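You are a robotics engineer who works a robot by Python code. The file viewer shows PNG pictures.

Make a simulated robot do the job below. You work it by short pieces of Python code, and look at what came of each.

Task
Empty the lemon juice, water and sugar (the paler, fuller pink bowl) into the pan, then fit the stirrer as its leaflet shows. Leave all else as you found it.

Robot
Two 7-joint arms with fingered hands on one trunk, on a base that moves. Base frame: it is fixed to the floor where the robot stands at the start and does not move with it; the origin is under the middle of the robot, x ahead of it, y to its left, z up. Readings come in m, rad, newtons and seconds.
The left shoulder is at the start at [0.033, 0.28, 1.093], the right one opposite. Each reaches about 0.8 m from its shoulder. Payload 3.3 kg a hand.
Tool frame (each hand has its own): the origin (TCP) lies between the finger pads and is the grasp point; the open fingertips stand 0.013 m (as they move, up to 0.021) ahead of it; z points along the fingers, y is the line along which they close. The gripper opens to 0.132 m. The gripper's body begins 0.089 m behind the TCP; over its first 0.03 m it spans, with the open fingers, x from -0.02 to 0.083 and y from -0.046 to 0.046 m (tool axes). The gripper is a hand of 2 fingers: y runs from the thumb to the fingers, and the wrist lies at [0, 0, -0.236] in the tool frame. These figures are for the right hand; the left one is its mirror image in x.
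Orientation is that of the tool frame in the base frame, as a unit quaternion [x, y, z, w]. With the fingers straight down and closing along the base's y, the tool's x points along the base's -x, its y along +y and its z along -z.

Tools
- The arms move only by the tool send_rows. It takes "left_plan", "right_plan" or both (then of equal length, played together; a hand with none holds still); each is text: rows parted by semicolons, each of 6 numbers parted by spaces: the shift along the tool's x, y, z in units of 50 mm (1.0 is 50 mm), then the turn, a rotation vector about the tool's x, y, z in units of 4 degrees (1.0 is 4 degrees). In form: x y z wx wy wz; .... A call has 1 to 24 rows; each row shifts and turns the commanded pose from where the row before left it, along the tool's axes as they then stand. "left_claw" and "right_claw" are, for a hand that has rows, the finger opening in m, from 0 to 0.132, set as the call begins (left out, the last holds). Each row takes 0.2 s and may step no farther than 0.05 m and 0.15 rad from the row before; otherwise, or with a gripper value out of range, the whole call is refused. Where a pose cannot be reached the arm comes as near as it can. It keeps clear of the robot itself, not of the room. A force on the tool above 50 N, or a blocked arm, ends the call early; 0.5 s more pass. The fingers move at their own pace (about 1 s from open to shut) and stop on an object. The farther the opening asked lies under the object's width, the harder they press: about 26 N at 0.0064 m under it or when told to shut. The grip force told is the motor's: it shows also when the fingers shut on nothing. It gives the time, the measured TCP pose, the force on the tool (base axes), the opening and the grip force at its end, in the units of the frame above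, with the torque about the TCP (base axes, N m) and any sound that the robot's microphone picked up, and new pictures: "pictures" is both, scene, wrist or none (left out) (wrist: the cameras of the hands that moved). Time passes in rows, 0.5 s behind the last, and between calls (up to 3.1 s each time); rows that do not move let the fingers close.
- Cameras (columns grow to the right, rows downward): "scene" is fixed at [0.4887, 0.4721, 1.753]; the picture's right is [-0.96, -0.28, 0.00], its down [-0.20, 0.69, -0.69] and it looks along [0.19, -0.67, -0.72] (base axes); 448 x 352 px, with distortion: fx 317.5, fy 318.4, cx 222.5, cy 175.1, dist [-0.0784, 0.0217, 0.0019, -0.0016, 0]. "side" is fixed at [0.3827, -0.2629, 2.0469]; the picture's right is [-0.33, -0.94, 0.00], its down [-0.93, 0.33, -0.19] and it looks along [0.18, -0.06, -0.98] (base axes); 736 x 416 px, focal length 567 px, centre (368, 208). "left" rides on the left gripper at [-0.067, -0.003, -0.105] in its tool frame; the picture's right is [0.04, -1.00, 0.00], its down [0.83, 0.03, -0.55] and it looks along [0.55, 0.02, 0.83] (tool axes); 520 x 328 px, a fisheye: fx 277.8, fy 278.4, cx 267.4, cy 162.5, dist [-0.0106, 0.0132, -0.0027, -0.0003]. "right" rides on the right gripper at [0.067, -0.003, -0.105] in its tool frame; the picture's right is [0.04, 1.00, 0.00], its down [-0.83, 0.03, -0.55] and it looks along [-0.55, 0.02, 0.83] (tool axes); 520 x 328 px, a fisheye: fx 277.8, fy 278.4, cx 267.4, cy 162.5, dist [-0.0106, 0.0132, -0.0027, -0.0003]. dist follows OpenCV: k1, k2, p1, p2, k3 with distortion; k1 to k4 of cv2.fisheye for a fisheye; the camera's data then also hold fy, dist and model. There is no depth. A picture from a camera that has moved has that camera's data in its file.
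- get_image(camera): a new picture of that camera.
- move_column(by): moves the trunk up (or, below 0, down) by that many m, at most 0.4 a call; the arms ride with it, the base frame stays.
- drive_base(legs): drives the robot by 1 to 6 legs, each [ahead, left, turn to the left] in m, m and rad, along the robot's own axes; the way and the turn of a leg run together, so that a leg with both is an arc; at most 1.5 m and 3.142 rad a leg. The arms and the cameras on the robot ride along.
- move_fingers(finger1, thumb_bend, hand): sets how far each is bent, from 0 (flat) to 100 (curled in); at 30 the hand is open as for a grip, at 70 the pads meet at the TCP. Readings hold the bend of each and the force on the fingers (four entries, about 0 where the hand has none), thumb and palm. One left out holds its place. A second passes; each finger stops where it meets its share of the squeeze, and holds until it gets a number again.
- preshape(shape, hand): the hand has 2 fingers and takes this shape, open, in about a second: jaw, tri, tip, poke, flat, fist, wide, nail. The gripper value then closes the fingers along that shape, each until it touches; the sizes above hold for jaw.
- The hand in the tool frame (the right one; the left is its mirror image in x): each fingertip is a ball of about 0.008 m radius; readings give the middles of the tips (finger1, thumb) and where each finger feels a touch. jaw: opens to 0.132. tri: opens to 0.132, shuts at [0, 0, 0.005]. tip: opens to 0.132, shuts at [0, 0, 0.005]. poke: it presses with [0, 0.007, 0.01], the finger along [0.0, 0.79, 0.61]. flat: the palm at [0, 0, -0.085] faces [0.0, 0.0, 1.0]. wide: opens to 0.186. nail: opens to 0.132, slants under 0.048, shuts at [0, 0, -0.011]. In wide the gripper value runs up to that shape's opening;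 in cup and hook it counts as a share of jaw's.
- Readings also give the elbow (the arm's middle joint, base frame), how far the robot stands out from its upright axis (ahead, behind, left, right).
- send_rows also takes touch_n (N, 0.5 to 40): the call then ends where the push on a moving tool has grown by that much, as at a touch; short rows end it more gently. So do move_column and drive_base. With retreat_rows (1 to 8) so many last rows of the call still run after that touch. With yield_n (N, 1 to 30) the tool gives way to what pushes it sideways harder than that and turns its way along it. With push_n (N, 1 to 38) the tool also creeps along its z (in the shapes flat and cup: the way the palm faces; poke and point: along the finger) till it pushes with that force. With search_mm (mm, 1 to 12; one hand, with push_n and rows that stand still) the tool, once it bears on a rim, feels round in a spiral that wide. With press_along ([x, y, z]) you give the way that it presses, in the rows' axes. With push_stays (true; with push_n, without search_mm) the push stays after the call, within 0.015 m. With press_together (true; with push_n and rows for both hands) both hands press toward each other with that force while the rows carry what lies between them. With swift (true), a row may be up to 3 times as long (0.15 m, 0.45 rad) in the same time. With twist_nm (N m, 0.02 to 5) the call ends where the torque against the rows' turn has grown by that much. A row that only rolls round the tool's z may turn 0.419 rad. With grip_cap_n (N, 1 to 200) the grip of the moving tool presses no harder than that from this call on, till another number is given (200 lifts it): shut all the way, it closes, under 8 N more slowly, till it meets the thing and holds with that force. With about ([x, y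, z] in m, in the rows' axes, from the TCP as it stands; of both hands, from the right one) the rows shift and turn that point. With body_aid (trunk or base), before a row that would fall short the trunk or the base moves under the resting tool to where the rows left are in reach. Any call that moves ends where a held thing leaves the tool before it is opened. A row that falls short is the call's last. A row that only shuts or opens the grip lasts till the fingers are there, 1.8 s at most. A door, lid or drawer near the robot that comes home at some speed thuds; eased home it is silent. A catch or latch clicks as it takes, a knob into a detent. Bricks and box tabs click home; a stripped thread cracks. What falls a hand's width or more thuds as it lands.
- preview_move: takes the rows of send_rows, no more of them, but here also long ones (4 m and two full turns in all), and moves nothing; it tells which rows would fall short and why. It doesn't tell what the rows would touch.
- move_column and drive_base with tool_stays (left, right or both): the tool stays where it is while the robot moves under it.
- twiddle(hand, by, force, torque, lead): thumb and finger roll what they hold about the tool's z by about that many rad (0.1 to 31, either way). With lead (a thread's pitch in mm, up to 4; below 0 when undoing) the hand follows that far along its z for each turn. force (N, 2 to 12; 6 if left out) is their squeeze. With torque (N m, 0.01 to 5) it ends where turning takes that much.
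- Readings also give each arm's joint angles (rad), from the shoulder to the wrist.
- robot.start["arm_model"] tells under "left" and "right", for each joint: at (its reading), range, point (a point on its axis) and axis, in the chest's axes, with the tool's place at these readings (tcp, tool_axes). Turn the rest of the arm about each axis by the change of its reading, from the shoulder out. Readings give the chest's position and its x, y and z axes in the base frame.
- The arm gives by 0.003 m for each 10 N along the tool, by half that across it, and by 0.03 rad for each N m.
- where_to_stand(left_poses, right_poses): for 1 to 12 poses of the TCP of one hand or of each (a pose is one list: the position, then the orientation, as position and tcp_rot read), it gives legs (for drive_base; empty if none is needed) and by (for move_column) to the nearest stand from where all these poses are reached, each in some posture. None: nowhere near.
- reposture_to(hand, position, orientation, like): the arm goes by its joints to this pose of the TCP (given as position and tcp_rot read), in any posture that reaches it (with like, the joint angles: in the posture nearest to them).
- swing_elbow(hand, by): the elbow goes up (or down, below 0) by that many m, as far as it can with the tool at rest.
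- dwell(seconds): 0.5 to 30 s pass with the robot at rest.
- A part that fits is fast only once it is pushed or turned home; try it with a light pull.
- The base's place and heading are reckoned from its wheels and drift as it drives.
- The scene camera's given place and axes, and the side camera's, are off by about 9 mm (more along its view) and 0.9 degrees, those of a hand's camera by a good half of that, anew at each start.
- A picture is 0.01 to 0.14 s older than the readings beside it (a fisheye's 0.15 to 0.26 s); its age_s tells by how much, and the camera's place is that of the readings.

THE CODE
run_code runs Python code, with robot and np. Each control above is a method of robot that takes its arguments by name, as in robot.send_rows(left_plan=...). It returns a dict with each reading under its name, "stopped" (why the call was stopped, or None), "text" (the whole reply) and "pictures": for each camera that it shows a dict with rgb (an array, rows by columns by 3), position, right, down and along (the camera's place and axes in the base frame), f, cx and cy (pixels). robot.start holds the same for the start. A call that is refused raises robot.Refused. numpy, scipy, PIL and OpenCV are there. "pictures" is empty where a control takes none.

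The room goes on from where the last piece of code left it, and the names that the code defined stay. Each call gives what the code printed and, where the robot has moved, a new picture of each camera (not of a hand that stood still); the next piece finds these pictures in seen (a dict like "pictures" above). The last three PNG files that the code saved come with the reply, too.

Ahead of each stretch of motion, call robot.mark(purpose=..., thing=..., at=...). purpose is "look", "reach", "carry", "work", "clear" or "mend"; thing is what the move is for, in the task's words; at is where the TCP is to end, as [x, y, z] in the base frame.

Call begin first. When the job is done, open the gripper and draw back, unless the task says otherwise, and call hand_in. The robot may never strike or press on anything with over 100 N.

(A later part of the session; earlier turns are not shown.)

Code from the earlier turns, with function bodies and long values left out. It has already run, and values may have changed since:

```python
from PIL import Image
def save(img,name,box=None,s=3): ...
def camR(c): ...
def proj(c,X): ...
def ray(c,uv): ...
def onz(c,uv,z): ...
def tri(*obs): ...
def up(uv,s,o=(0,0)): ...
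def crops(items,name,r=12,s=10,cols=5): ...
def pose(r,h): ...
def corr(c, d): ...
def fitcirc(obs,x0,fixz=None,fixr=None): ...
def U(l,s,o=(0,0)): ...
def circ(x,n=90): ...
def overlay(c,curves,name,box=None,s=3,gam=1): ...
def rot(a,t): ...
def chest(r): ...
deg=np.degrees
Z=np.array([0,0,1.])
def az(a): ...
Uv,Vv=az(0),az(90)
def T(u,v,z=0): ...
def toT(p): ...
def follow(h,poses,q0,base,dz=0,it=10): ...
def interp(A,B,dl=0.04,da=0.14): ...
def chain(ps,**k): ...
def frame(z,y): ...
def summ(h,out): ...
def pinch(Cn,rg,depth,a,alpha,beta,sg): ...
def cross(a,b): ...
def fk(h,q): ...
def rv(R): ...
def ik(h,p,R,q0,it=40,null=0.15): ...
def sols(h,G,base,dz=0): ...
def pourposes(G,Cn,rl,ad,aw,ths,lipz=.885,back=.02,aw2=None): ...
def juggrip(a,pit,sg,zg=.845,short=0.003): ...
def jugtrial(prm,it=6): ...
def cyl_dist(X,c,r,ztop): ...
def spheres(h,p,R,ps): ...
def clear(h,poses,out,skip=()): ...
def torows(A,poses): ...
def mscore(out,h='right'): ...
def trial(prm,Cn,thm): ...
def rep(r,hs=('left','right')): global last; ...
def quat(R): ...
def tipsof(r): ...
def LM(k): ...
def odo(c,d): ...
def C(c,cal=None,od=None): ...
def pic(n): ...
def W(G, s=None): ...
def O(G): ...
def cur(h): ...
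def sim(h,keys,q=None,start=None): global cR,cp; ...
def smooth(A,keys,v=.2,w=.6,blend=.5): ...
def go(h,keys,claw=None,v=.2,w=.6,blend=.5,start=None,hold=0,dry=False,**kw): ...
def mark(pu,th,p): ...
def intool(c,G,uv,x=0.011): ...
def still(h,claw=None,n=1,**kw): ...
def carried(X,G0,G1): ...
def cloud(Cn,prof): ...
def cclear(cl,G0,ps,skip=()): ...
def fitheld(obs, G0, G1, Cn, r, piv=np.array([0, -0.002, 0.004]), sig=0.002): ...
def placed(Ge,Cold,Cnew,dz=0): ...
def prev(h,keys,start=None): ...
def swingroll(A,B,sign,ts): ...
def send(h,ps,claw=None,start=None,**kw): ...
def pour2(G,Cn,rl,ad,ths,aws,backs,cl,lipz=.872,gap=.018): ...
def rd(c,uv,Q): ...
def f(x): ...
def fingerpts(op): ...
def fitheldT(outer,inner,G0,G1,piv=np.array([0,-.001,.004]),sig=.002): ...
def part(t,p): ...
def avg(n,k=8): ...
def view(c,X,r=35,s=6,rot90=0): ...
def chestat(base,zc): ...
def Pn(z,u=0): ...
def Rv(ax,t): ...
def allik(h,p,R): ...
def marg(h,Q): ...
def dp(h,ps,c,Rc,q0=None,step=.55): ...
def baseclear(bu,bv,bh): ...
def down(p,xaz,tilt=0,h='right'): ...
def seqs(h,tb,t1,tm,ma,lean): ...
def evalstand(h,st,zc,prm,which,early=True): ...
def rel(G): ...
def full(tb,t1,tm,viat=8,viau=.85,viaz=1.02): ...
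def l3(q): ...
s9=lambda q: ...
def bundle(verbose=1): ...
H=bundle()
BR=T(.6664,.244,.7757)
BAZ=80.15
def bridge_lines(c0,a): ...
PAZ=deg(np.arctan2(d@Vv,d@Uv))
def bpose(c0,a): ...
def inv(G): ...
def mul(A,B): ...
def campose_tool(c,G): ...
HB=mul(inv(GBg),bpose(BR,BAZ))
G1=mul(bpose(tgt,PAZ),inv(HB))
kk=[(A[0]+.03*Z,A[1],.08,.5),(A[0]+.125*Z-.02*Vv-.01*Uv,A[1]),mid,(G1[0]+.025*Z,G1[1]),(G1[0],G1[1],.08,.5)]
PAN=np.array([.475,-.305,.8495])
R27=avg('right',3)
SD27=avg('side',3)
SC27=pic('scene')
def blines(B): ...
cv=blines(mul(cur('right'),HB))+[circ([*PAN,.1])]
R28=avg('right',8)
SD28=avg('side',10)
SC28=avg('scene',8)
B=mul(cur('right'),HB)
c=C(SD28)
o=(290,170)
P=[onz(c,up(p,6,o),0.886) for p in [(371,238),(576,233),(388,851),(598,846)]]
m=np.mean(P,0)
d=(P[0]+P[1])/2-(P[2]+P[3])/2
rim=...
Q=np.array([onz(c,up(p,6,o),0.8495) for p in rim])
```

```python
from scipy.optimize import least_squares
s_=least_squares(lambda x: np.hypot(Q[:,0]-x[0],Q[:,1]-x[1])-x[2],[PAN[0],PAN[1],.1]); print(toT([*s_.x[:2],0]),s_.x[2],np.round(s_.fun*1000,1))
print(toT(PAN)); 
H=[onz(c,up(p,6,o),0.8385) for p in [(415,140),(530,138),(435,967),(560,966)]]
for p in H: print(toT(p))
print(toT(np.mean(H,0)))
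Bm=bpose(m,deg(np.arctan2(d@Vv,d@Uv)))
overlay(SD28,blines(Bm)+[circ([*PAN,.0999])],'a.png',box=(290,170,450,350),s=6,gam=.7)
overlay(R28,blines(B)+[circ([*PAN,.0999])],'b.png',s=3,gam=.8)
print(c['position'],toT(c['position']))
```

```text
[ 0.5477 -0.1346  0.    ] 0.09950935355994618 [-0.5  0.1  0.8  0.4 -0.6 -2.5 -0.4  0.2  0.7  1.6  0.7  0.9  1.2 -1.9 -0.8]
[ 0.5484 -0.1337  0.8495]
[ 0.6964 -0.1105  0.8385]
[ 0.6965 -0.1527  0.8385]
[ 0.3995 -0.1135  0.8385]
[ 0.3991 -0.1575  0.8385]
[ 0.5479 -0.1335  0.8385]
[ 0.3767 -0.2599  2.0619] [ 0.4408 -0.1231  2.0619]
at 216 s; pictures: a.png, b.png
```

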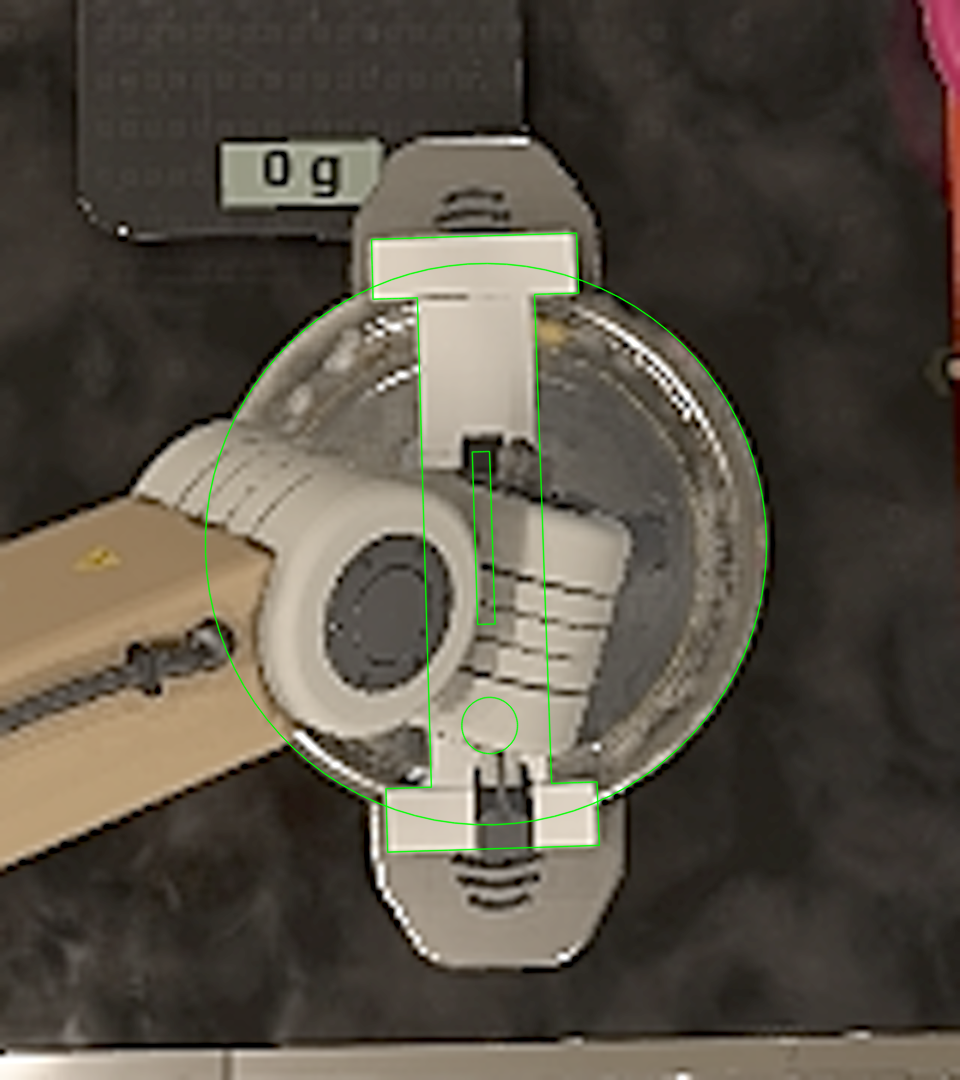

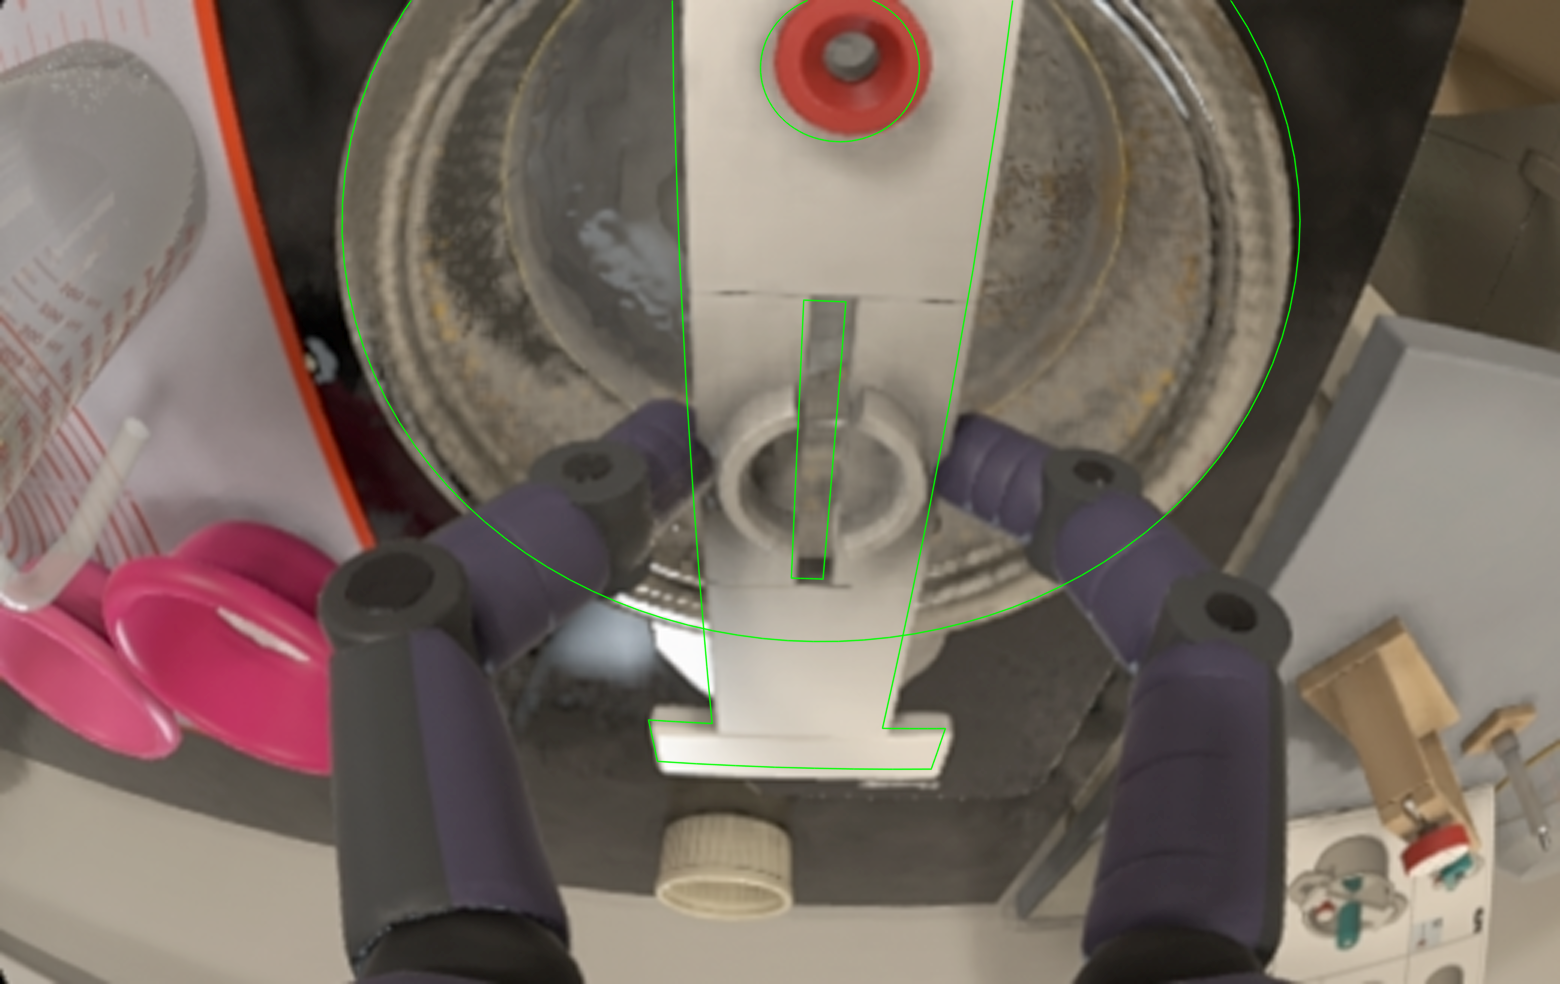

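```python
G=cur('right'); d_=0.0022*Uv-0.0015*Vv
ps=[(G[0]+d_*min(1,(i+1)/2)-Z*0.0045*(i+1),G[1]) for i in range(8)]
mark('carry','stirrer bridge',ps[-1][0]+0.005*Z)
r=send('right',ps,touch_n=4)
print(toT(cur('right')[0]),r['text'])
SD29=avg('side',8); R29=avg('right',6)
B=mul(cur('right'),HB)
overlay(SD29,blines(bpose(Pn(0.8555),PAZ))+[circ([*PAN,.0999])],'a.png',box=(290,170,450,350),s=6,gam=.7)
save(R29,'b.png',s=3)
```

```text
t 218.3 stopped: stopped in row 8 (right hand): the force on the tool changed by as much as was asked; the commanded pose now lies on the row's line, as far along as the tool got base [0.4706, 0.5026, 0.052] chest [0.4793, 0.5029, 1.2037]
  right [0.4743, -0.302, 0.8574] [0.158, 0.983, -0.018, 0.089] F [0.6, -0.8, 0.7] T [0.07, 0.03, 0.01] w 0.0355 gf 25.5 q [1.164, 1.943, -2.222, 0.817, -0.503, 0.834, -0.281]
  rows 8 err mm [-0.2 -0.4  6.5] deg [ 0.02  0.11 -0.  ]
   ["stopped in row 8 (right hand): the force on the tool changed by as much as was asked; the commanded pose now lies on the row's line, as far along as the tool got"]
[ 0.5514 -0.1365  0.8574] clock: 218.3
left_position: [0.9044, 0.8573, 1.0099]
left_tcp_rot: [0.965, 0.026, 0.259, -0.006]
left_wrist_force: [0.2, 0.2, 0.0]
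left_wrist_torque: [0.01, -0.01, 0.02]
left_gripper_width: 0.1319
left_grip_force: 0.1
left_shape: jaw
left_bend: [30.0, 30.0]
left_finger forces: [0.0, 0.0, 0.0, 0.0, 0.0, 0.0]
left_fingertips: [[0.0003, 0.0739, 0.0047], [0.0006, -0.0747, 0.0051]]
left_joint angles: [1.876, 0.981, -1.59, 2.124, -1.45, -0.232, 1.131]
left_elbow: [0.6459, 1.0214, 1.256]
right_position: [0.4743, -0.302, 0.8574]
right_tcp_rot: [0.158, 0.983, -0.018, 0.089]
right_wrist_force: [0.6, -0.8, 0.7]
right_wrist_torque: [0.07, 0.03, 0.01]
right_gripper_width: 0.0355
right_grip_force: 25.5
right_shape: jaw
right_bend: [60.0, 60.0]
right_finger forces: [24.5, 0.0, 0.0, 0.1, 24.8, 0.0]
right_fingertips: [[-0.0003, 0.0247, 0.0055], [-0.0005, -0.0245, 0.0036]]
right_touch: [[-0.0001, 0.0211, 0.0046], [0.0001, -0.0184, 0.005]]
right_joint angles: [1.164, 1.943, -2.222, 0.817, -0.503, 0.834, -0.281]
right_elbow: [0.4457, -0.0542, 1.2253]
right joints allow a turn about the tool's z of: [3.84, -3.491]
trunk travel left (down, up): [-0.486, 0.275]
robot x, y, heading: [0.4706, 0.5026, 0.052]
stands out: [0.464, 0.299, 0.565, 0.867]
chest position: [0.4793, 0.5029, 1.2037]
chest axes: [[0.9982, 0.0539, -0.0245], [-0.0539, 0.9985, 0.0014], [0.0245, 0.0, 0.9997]]
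stopped in row 8 (right hand): the force on the tool changed by as much as was asked; the commanded pose now lies on the row's line, as far along as the tool got
at 220 s; pictures: scene, right, side, a.png, b.png
```

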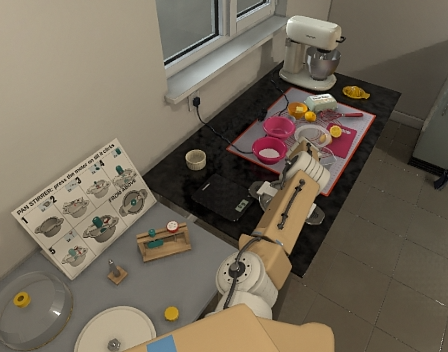

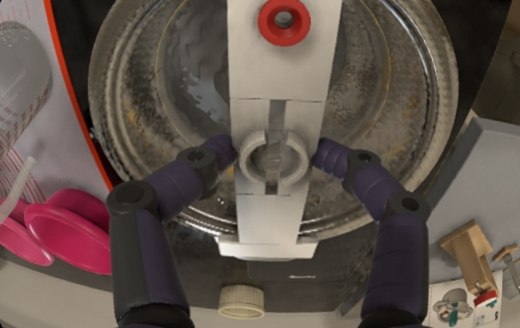

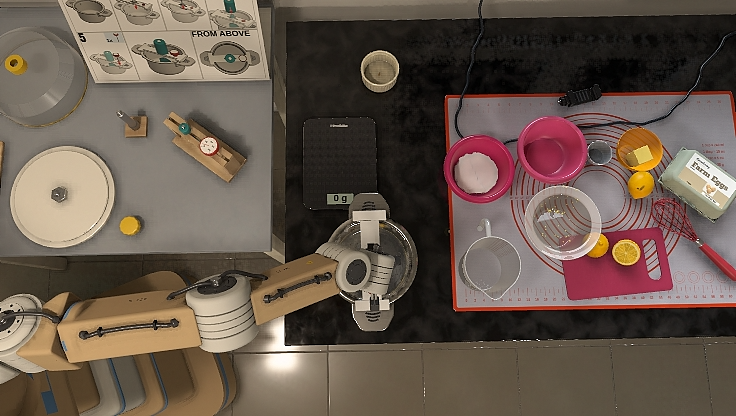

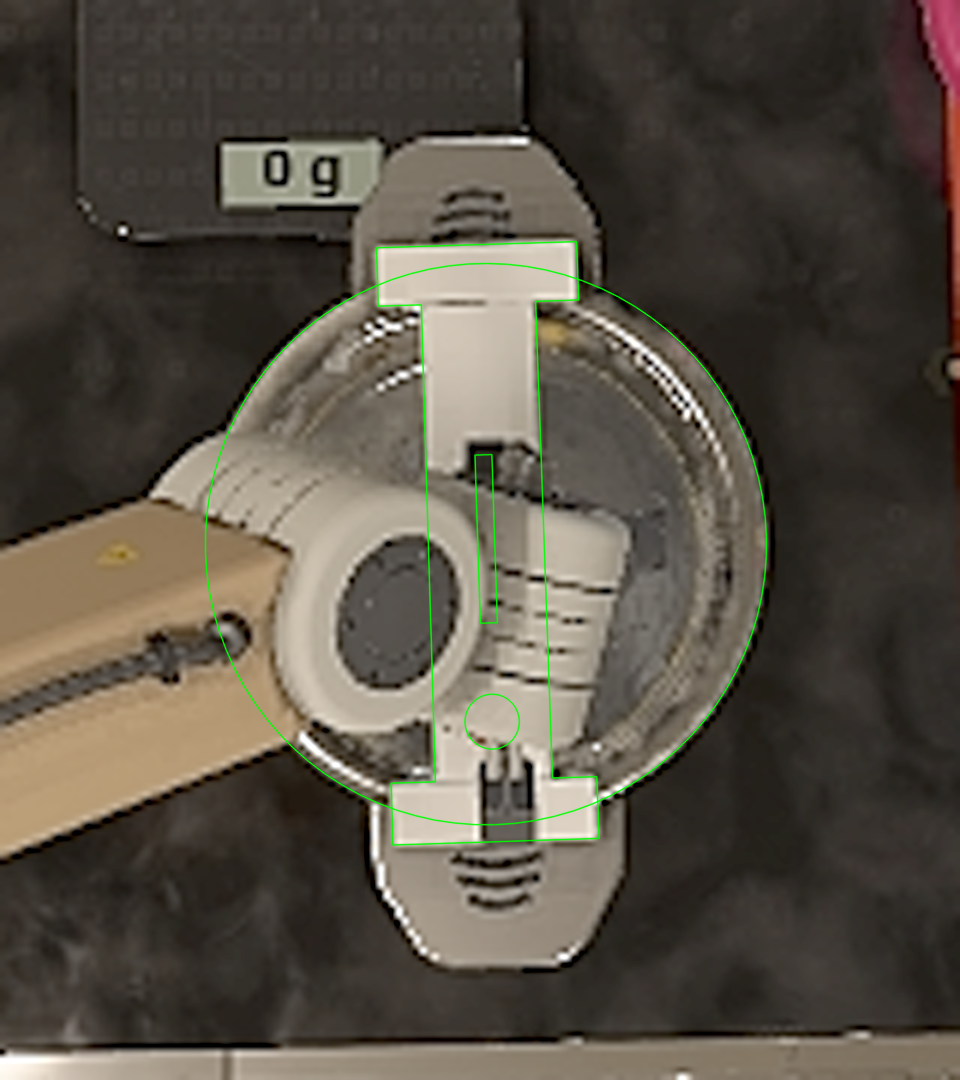

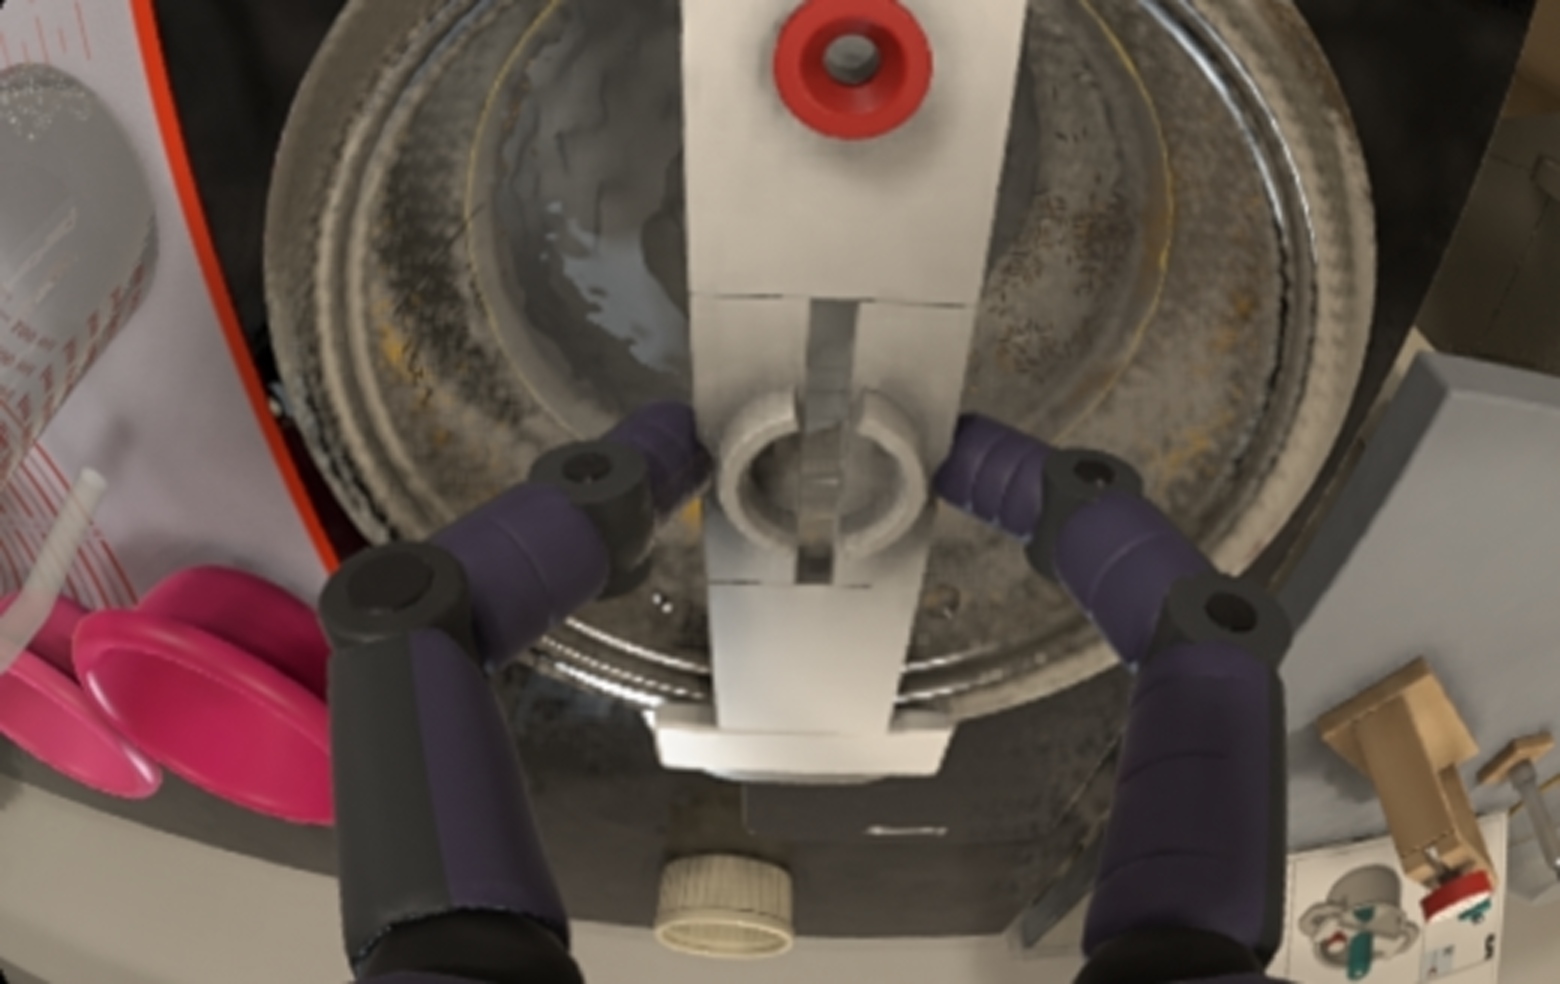

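```python
G=cur('right')
KN=T(0.8377,0.2673,0.888)
Gh=down(KN+Z*0.06,234,6)
keys=[(G[0]+Z*0.05,G[1]),down(T(0.60,-0.06,0.975),195,8),down(T(0.79,0.21,0.985),230,6),Gh]
ps=smooth(G,keys,.25,.6,.5); print(len(ps))
r=robot.preview_move(right_plan=torows(G,ps)); print(r['text'])
```

```text
15
every row is in reach
right fingertips at the last pose, as now bent (base frame): [[0.864, 0.006, 0.943], [0.891, -0.034, 0.944]]
at 224 s; pictures: scene, side
```

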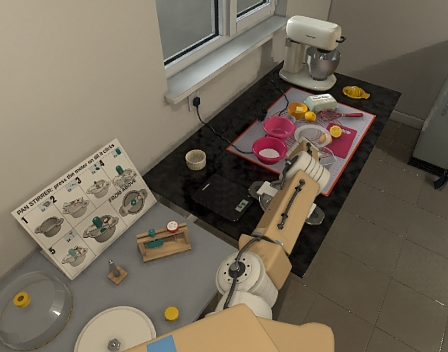

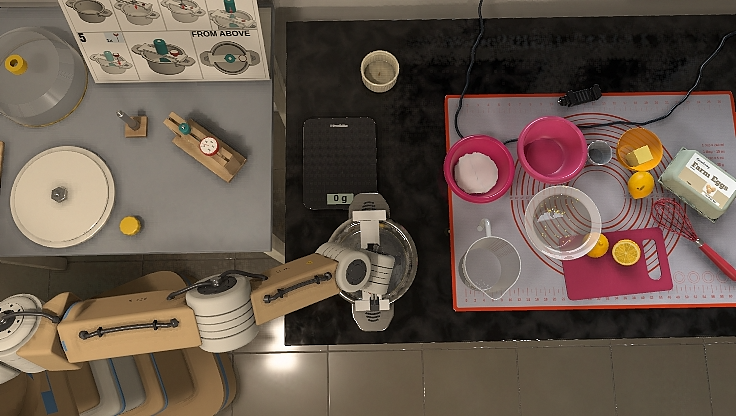

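```python
G=cur('right'); Gseat=G
ps=[G,G]+[(G[0]+Z*z,G[1]) for z in (0.008,0.03,0.06,0.085)]
mark('clear','stirrer bridge',ps[-1][0])
r=send('right',ps,claw=0.06)
R30=avg('right',6); SD30=avg('side',8); G30=cur('right')
overlay(SD30,blines(bpose(Pn(0.8555),PAZ))+[circ([*PAN,.0999])],'a.png',box=(290,170,450,350),s=6,gam=.7)
overlay(R30,blines(bpose(Pn(0.8555),PAZ))+[circ([*PAN,.0999])],'b.png',s=3)
```

```text
t 226.3 stopped: None base [0.4706, 0.5026, 0.052] chest [0.4794, 0.5026, 1.2037]
  right [0.4741, -0.3012, 0.9428] [0.158, 0.983, -0.019, 0.089] F [-0.6, -0.2, -0.8] T [0.0, 0.01, 0.01] w 0.0601 gf 0.1 q [0.796, 2.072, -1.845, 0.909, -0.609, 0.927, -0.309]
  rows 6 err mm [-0.2  0.8  0.4] deg [-0.11  0.02 -0.01]
at 228 s; pictures: scene, right, side, a.png, b.png
```

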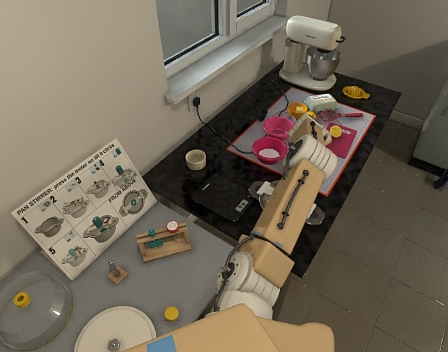

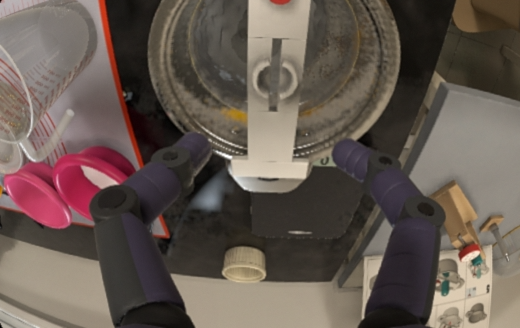

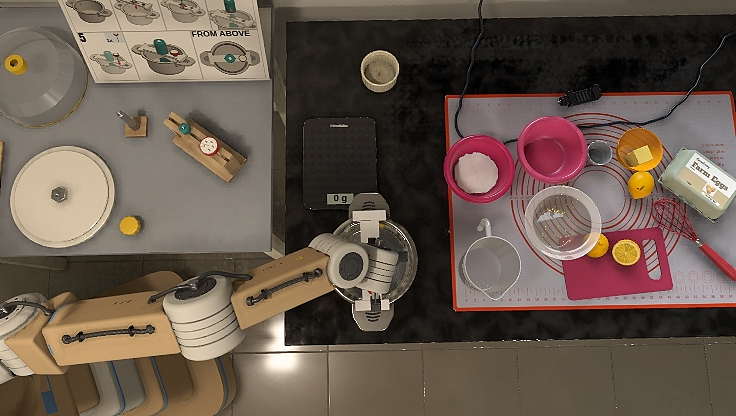

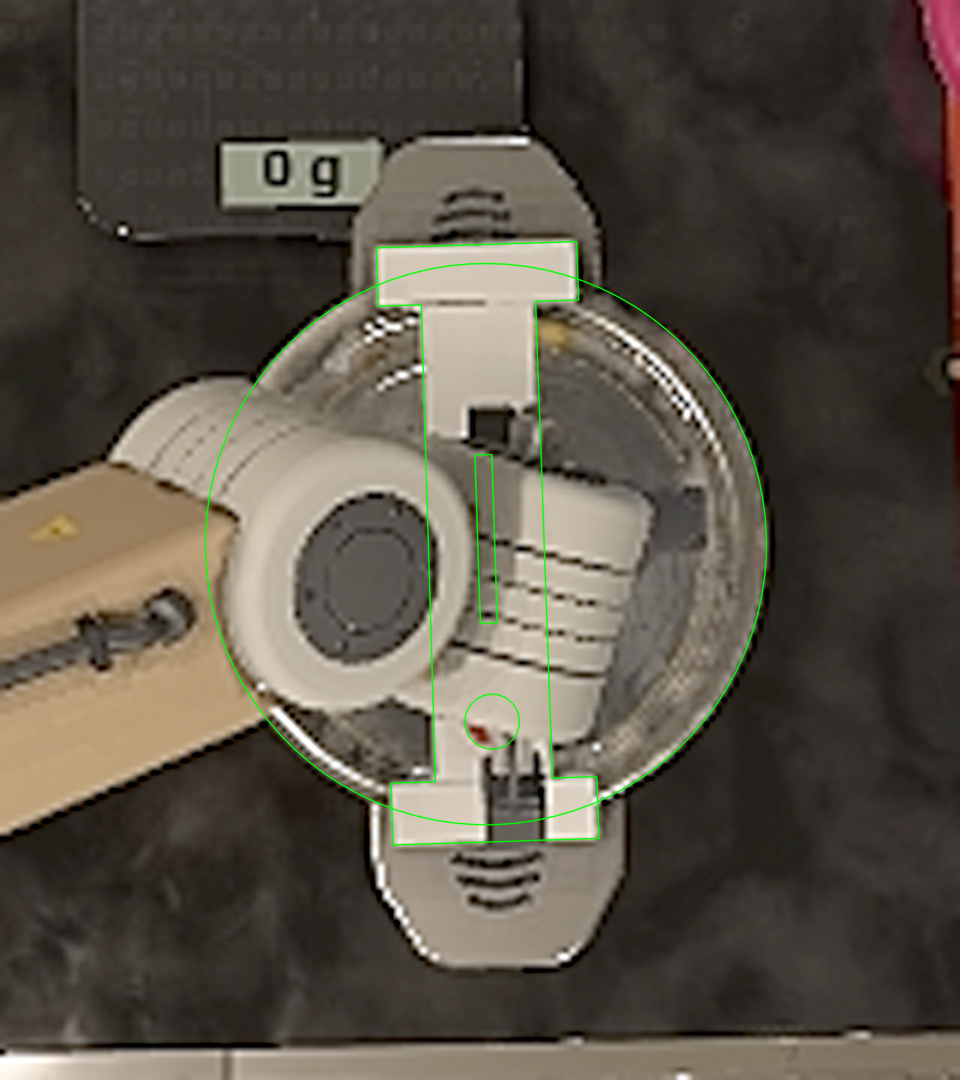

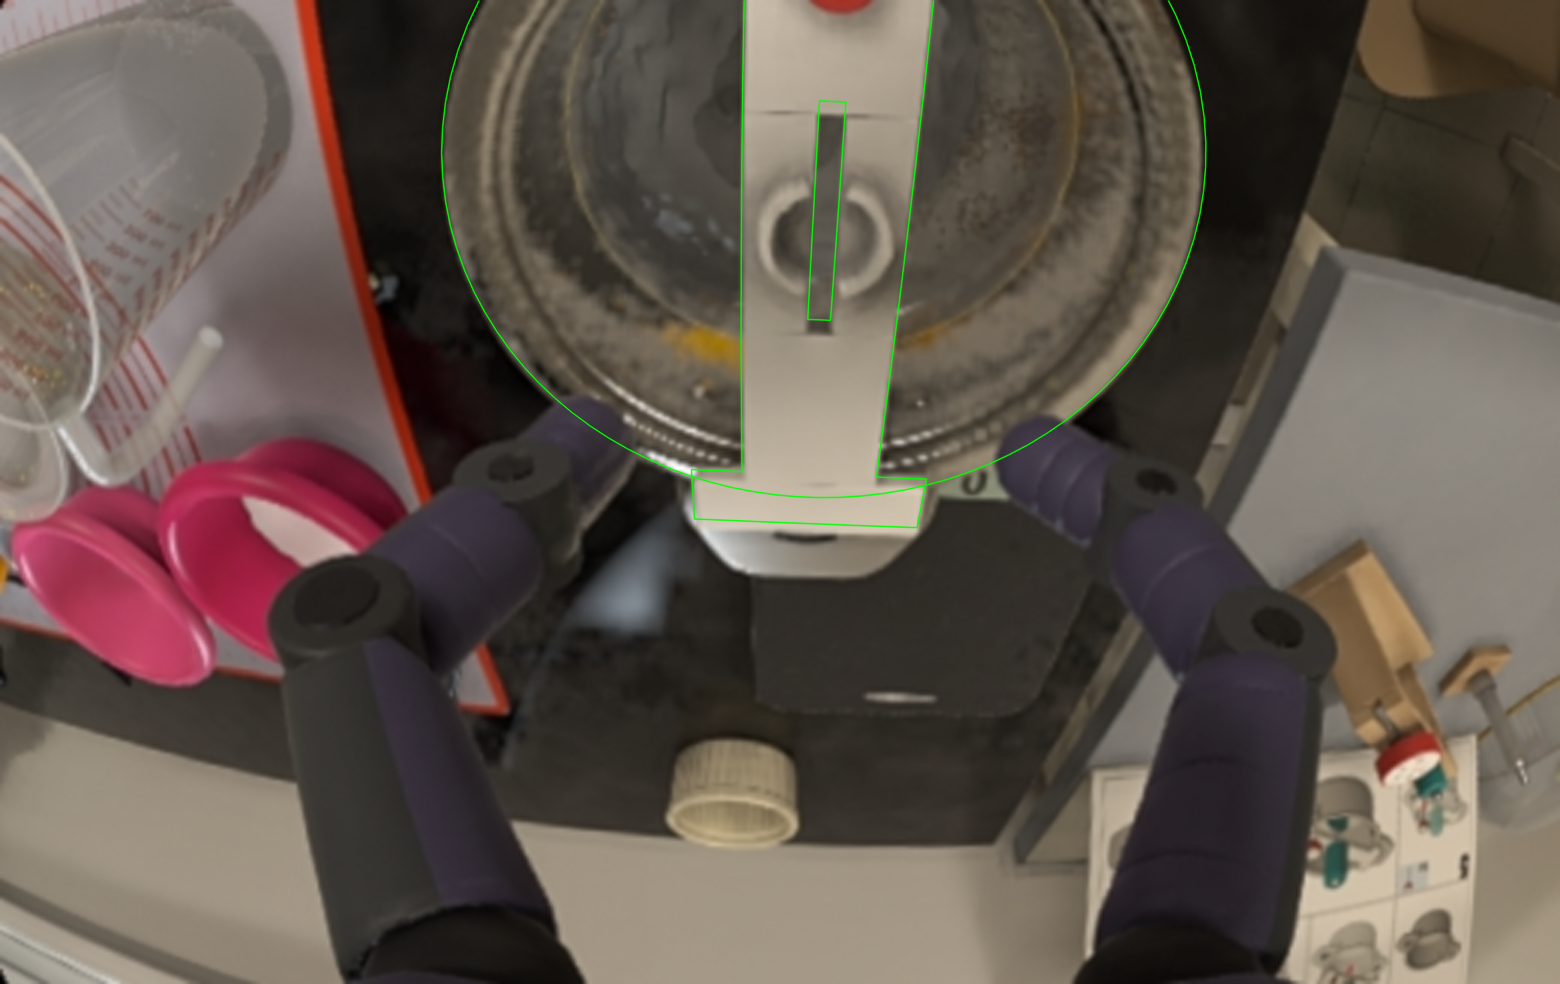

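```python
G=cur('right')
Gh=down(KN+Z*0.05,234,6)
keys=[down(T(0.60,-0.06,0.975),192,9),down(T(0.80,0.22,0.98),230,6),Gh]
mark('reach','stirrer paddle',KN-0.004*Z)
r=go('right',keys,claw=0.055,v=.25,w=.6,blend=.6)
R31=avg('right',6); SD31=avg('side',8); SC31=avg('scene',6); G31=cur('right')
overlay(R31,[circ([*KN,.011]),circ([*(KN-.022*Z),.011]),circ([*T(0.7964,0.2111,0.8855),.02])],'b.png',s=3)
overlay(SD31,blines(bpose(Pn(0.8555),PAZ))+[circ([*PAN,.0999])],'a.png',box=(290,170,450,350),s=6,gam=.7)
```

```text
t 231.5 stopped: None base [0.4706, 0.5026, 0.052] chest [0.4823, 0.5028, 1.2044]
  right [0.8775, -0.0151, 0.9368] [-0.297, 0.953, 0.019, 0.051] F [0.0, -0.6, 0.3] T [0.03, 0.01, 0.02] w 0.0549 gf 0.2 q [-0.613, 2.243, 0.033, 1.566, -0.724, 0.541, -0.049]
  rows 14 err mm [-0.1 -0.1 -1.2] deg [ 0.41  0.   -0.15]
   ["right joints allow a turn about the tool's z of: [3.316, -3.316]"]
at 234 s; pictures: scene, right, side, b.png, a.png
```

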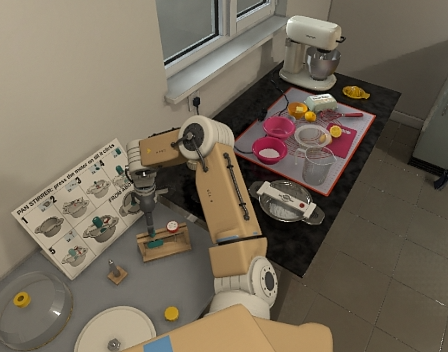

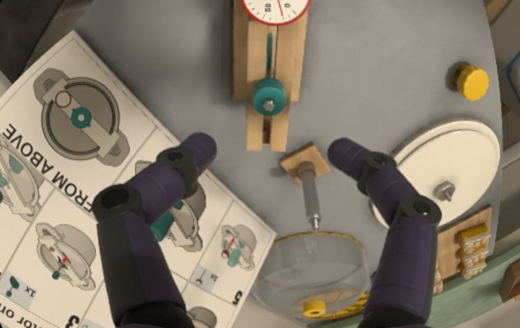

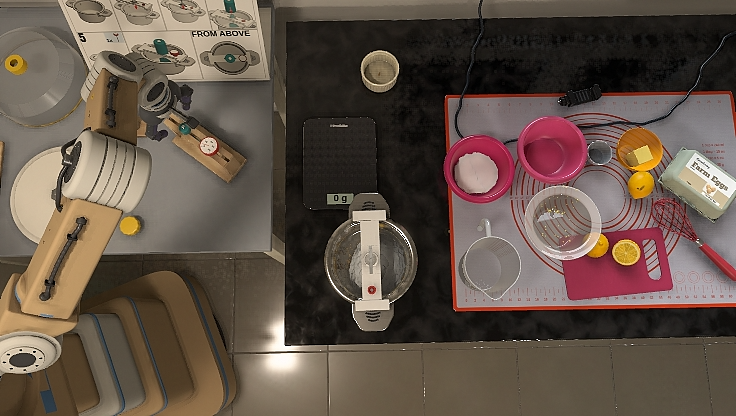

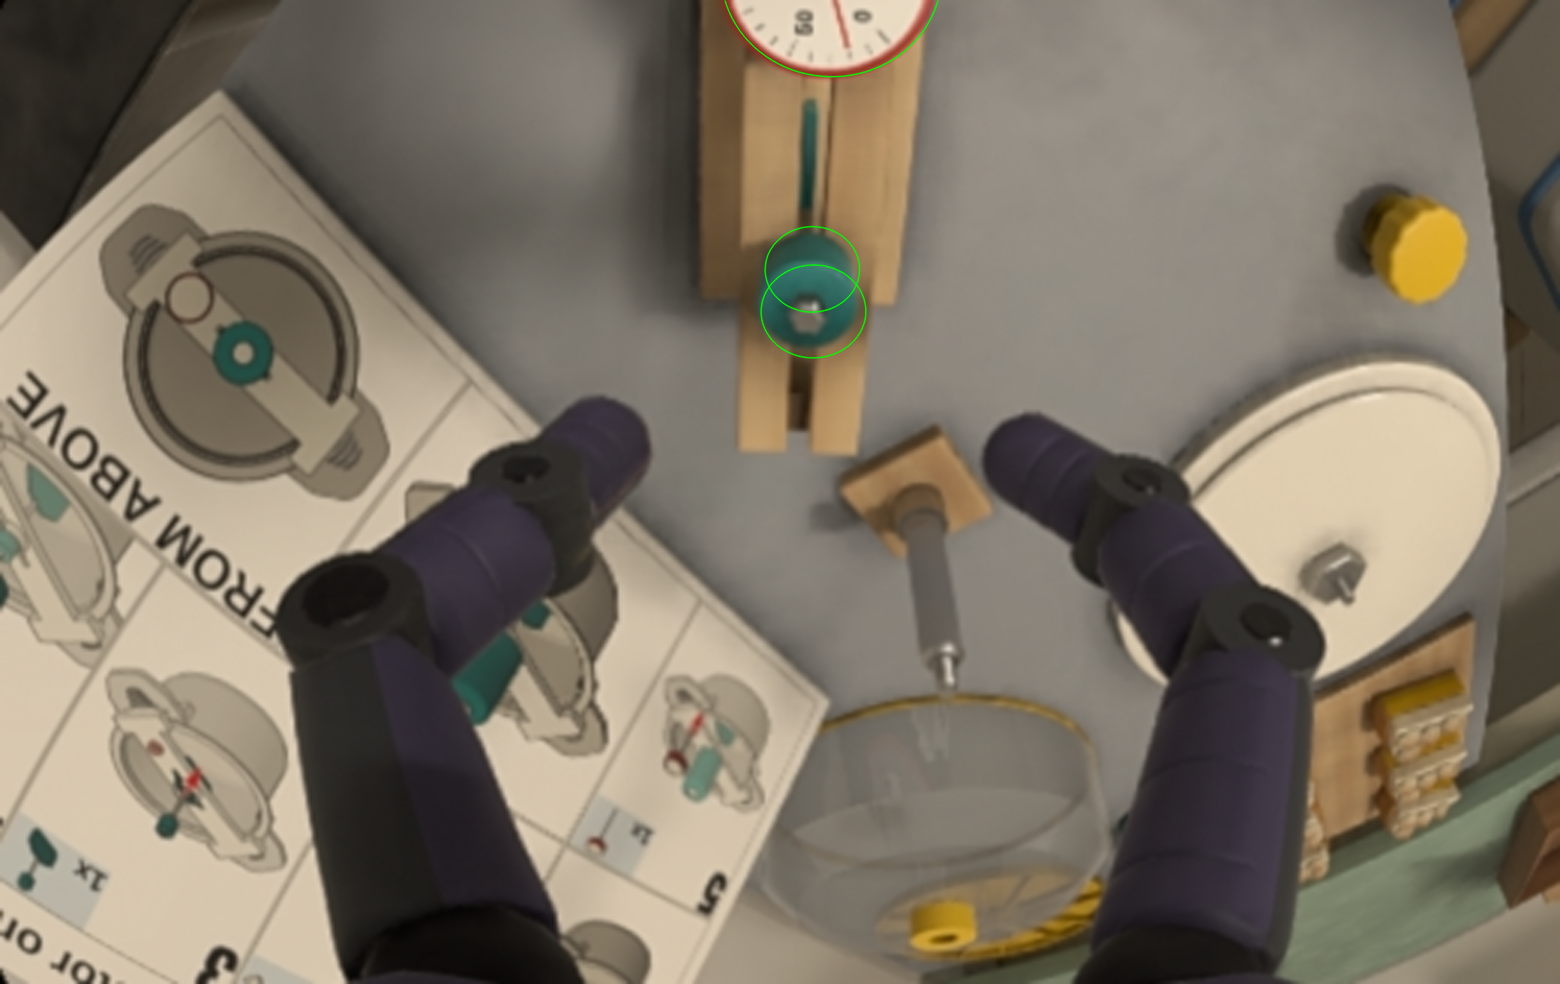

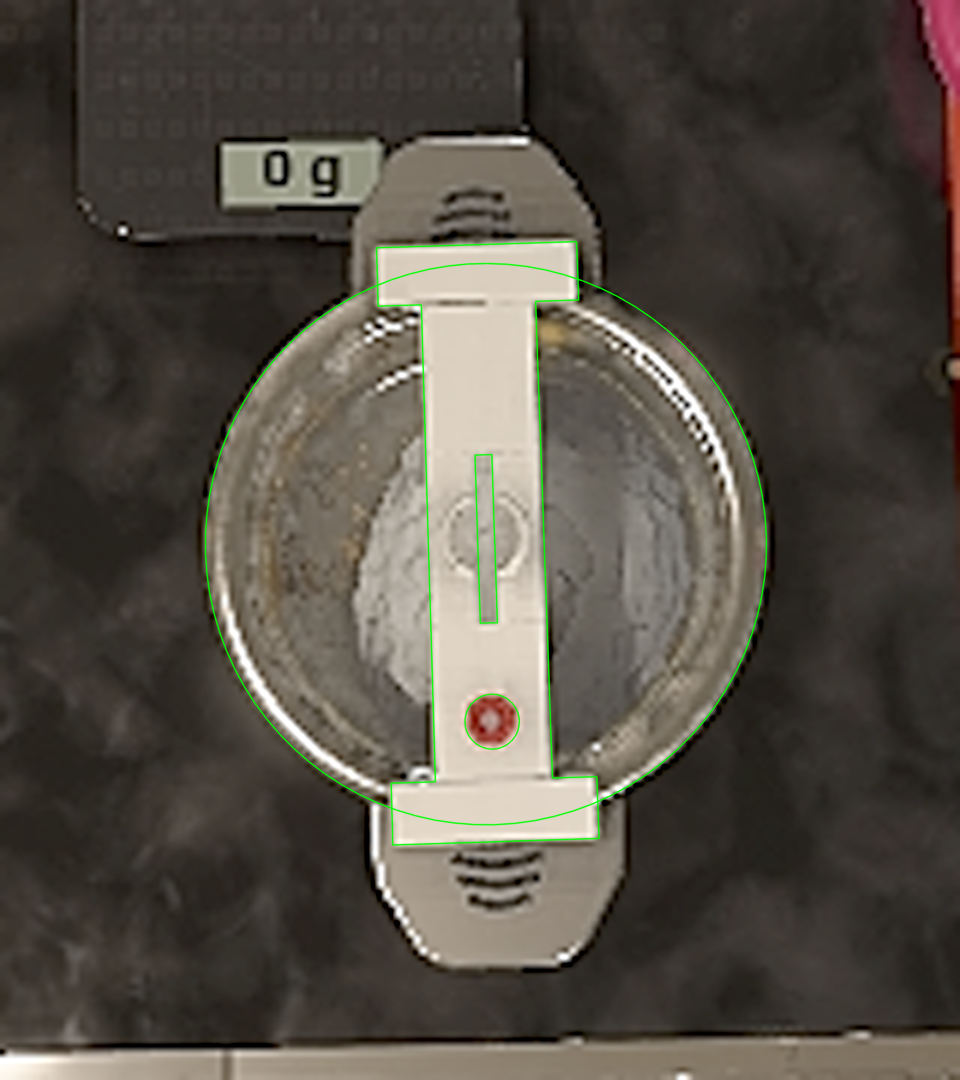

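```python
save(R31,'a.png',box=(225,0,315,160),s=7)
im=np.hstack([view(SD31,KN,r=30,s=10),view(SC31,KN-0.03*Z,r=30,s=10)]); Image.fromarray(im).save('b.png')
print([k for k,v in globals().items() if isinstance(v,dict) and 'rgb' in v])
```

```text
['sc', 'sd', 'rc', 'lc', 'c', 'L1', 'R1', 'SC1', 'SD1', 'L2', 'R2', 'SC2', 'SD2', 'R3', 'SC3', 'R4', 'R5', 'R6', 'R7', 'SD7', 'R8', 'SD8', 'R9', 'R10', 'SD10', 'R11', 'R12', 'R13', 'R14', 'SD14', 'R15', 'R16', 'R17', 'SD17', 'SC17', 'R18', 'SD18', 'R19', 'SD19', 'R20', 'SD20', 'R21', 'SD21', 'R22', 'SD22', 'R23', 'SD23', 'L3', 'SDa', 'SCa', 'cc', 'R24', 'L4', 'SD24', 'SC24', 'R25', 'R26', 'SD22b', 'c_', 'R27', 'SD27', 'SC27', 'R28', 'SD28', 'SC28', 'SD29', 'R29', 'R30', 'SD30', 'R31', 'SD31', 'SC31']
at 234 s; pictures: a.png, b.png
```

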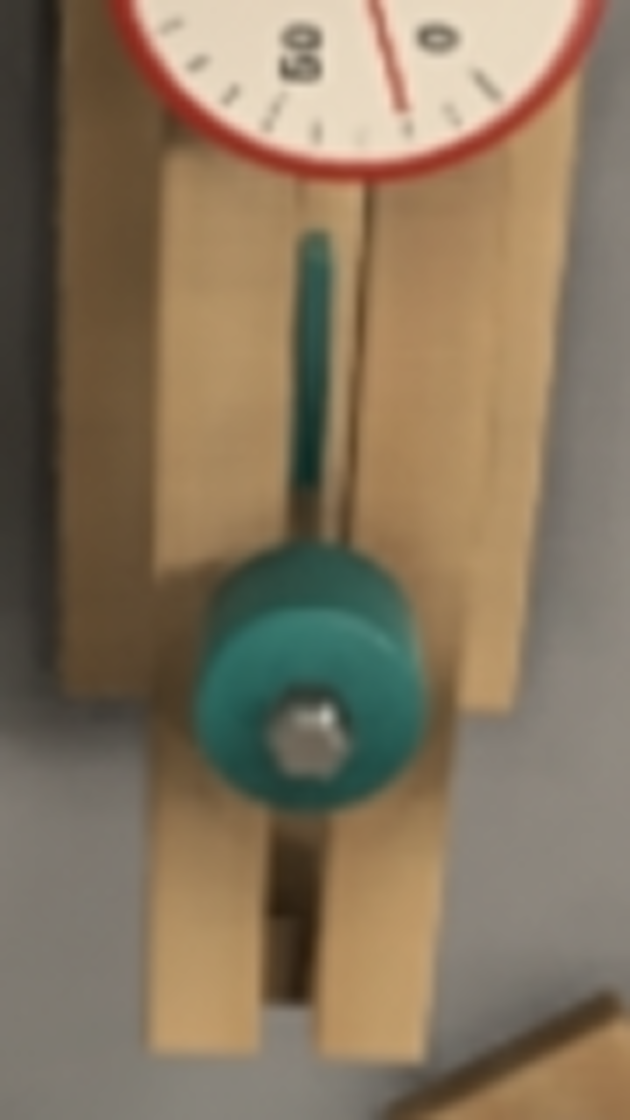

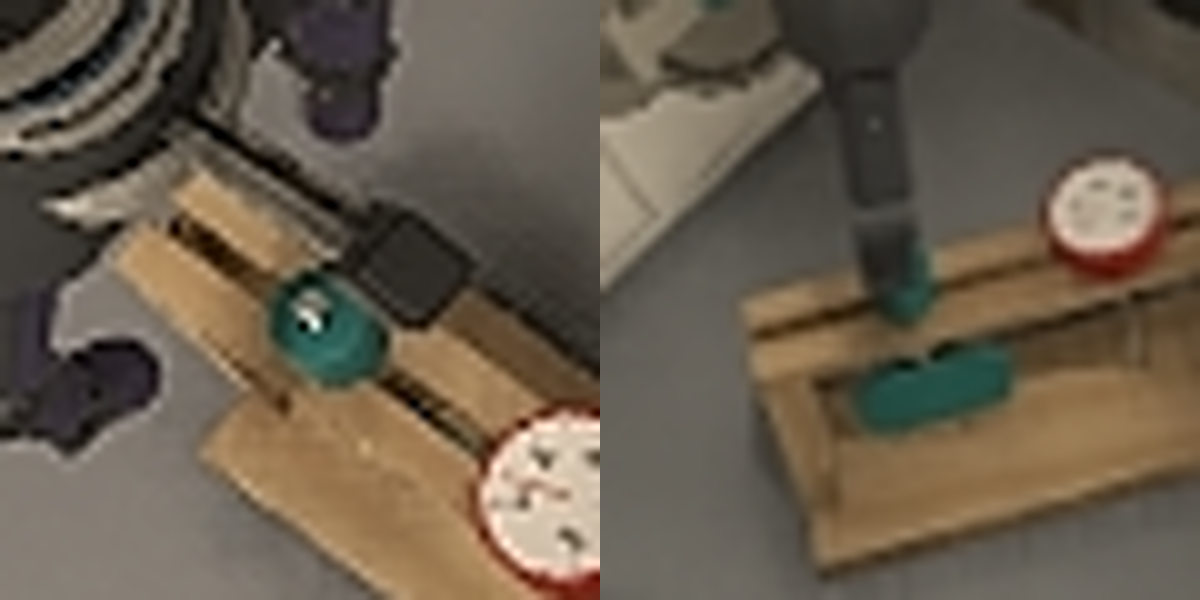

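```python
cR=C(R31); cS=C(SD31); uv=proj(cS,KN)[0]; oS=(int(uv[0])-30,int(uv[1])-30); oR=(225,0)
for nm,a,b in [('pin',(309,742),(310,316)),('knobtop',(311,710),(317,319)),('c1',(425,1060),(108,263)),('c2',(148,1052),(200,167))]:
    X,e=tri((cR,up(a,7,oR)),(cS,up(b,10,oS))); print(nm,toT(X),e)
for zt in (0.880,0.884,0.888):
    K=onz(cR,up((311,710),7,oR),zt); a=onz(cR,up((197,708),7,oR),zt); b=onz(cR,up((426,712),7,oR),zt)
    # near edge of foot: find z so that near edge lies r from axis
    rr=np.linalg.norm(a-b)/2
    zs=np.arange(.84,.89,.0005); ds=[abs(np.linalg.norm((onz(cR,up((318,541),7,oR),z)-K)[:2])-rr) if (onz(cR,up((318,541),7,oR),z)-K)@az(234)>0 else 1 for z in zs]
    zp=np.arange(.87,.91,.0005); dp_=[np.linalg.norm((onz(cR,up((309,742),7,oR),z)-K)[:2]) for z in zp]
    print(zt,toT(K),'r',rr,'foot z',zs[np.argmin(ds)],'pin z',zp[np.argmin(dp_)])
s1=onz(cR,up((288,1055),7,oR),.864); s2=onz(cR,up((332,190),7,oR),.864); d=s1-s2; print('rack az',deg(np.arctan2(d@Vv,d@Uv)))
print('slot w',np.linalg.norm(onz(cR,up((260,1054),7,oR),.864)-onz(cR,up((316,1057),7,oR),.864)))
for z in (.79,.80,.81,.82): print(z,toT(onz(cR,up((315,232),7,oR),z)),toT(onz(cR,up((307,490),7,oR),z)))
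print(toT(cR['position']))
```

```text
pin [0.8404 0.2702 0.8805] [array([ 0.8, -1.7]), array([-0.3, -0.5])]
knobtop [0.8401 0.2694 0.8769] [array([ 0.2, -0.6]), array([-0.1, -0.2])]
c1 [0.8578 0.3199 0.8639] [array([ 0.1, -0.1]), array([-0., -0.])]
c2 [0.8777 0.2965 0.8735] [array([ 2.3, -0.3]), array([ 0.4, -0.7])]
0.88 [0.8397 0.2684 0.88  ] r 0.010778603937118809 foot z 0.8634999999999974 pin z 0.8864999999999982
0.884 [0.8386 0.2668 0.884 ] r 0.010517422642155178 foot z 0.8679999999999969 pin z 0.8904999999999977
0.888 [0.8375 0.2651 0.888 ] r 0.010256241347191547 foot z 0.8724999999999964 pin z 0.8944999999999973
rack az 53.66299373709313
slot w 0.0065003583865203725
0.79 [0.8241 0.2471 0.79  ] [0.8454 0.2771 0.79  ]
0.8 [0.823  0.2453 0.8   ] [0.8434 0.2741 0.8   ]
0.81 [0.8218 0.2434 0.81  ] [0.8415 0.2711 0.81  ]
0.82 [0.8207 0.2416 0.82  ] [0.8395 0.268  0.82  ]
[0.7952 0.1998 1.0451]
at 234 s; pictures: none, as the robot has not moved
```

```python
G=cur('right'); ft=np.array(last['right_fingertips']); print(ft)
Pt=G[0]+ft@G[1].T
print((proj(cR,Pt)+.5)*3-.5)
def sph(c,X,r):
    d=X-c['position']; d/=np.linalg.norm(d); a=np.cross(d,Z); a/=np.linalg.norm(a); b=np.cross(d,a); t=np.linspace(0,2*np.pi,40)
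    return X+r*(np.outer(np.cos(t),a)+np.outer(np.sin(t),b))
overlay(R31,[sph(cR,p,.008) for p in Pt],'a.png',box=(160,110,390,190),s=6,gam=.7)
print((cR['position']-G[0])@G[1])
for im,nm in((R28,'28'),(R29,'29')):
    pass
```

```text
[[-0.0004  0.0354  0.0061]
 [ 0.0006 -0.0356  0.004 ]]
[[1019.9467  441.6495]
 [ 603.2211  427.4844]]
[ 0.0672 -0.0048 -0.1163]
at 234 s; pictures: a.png
```

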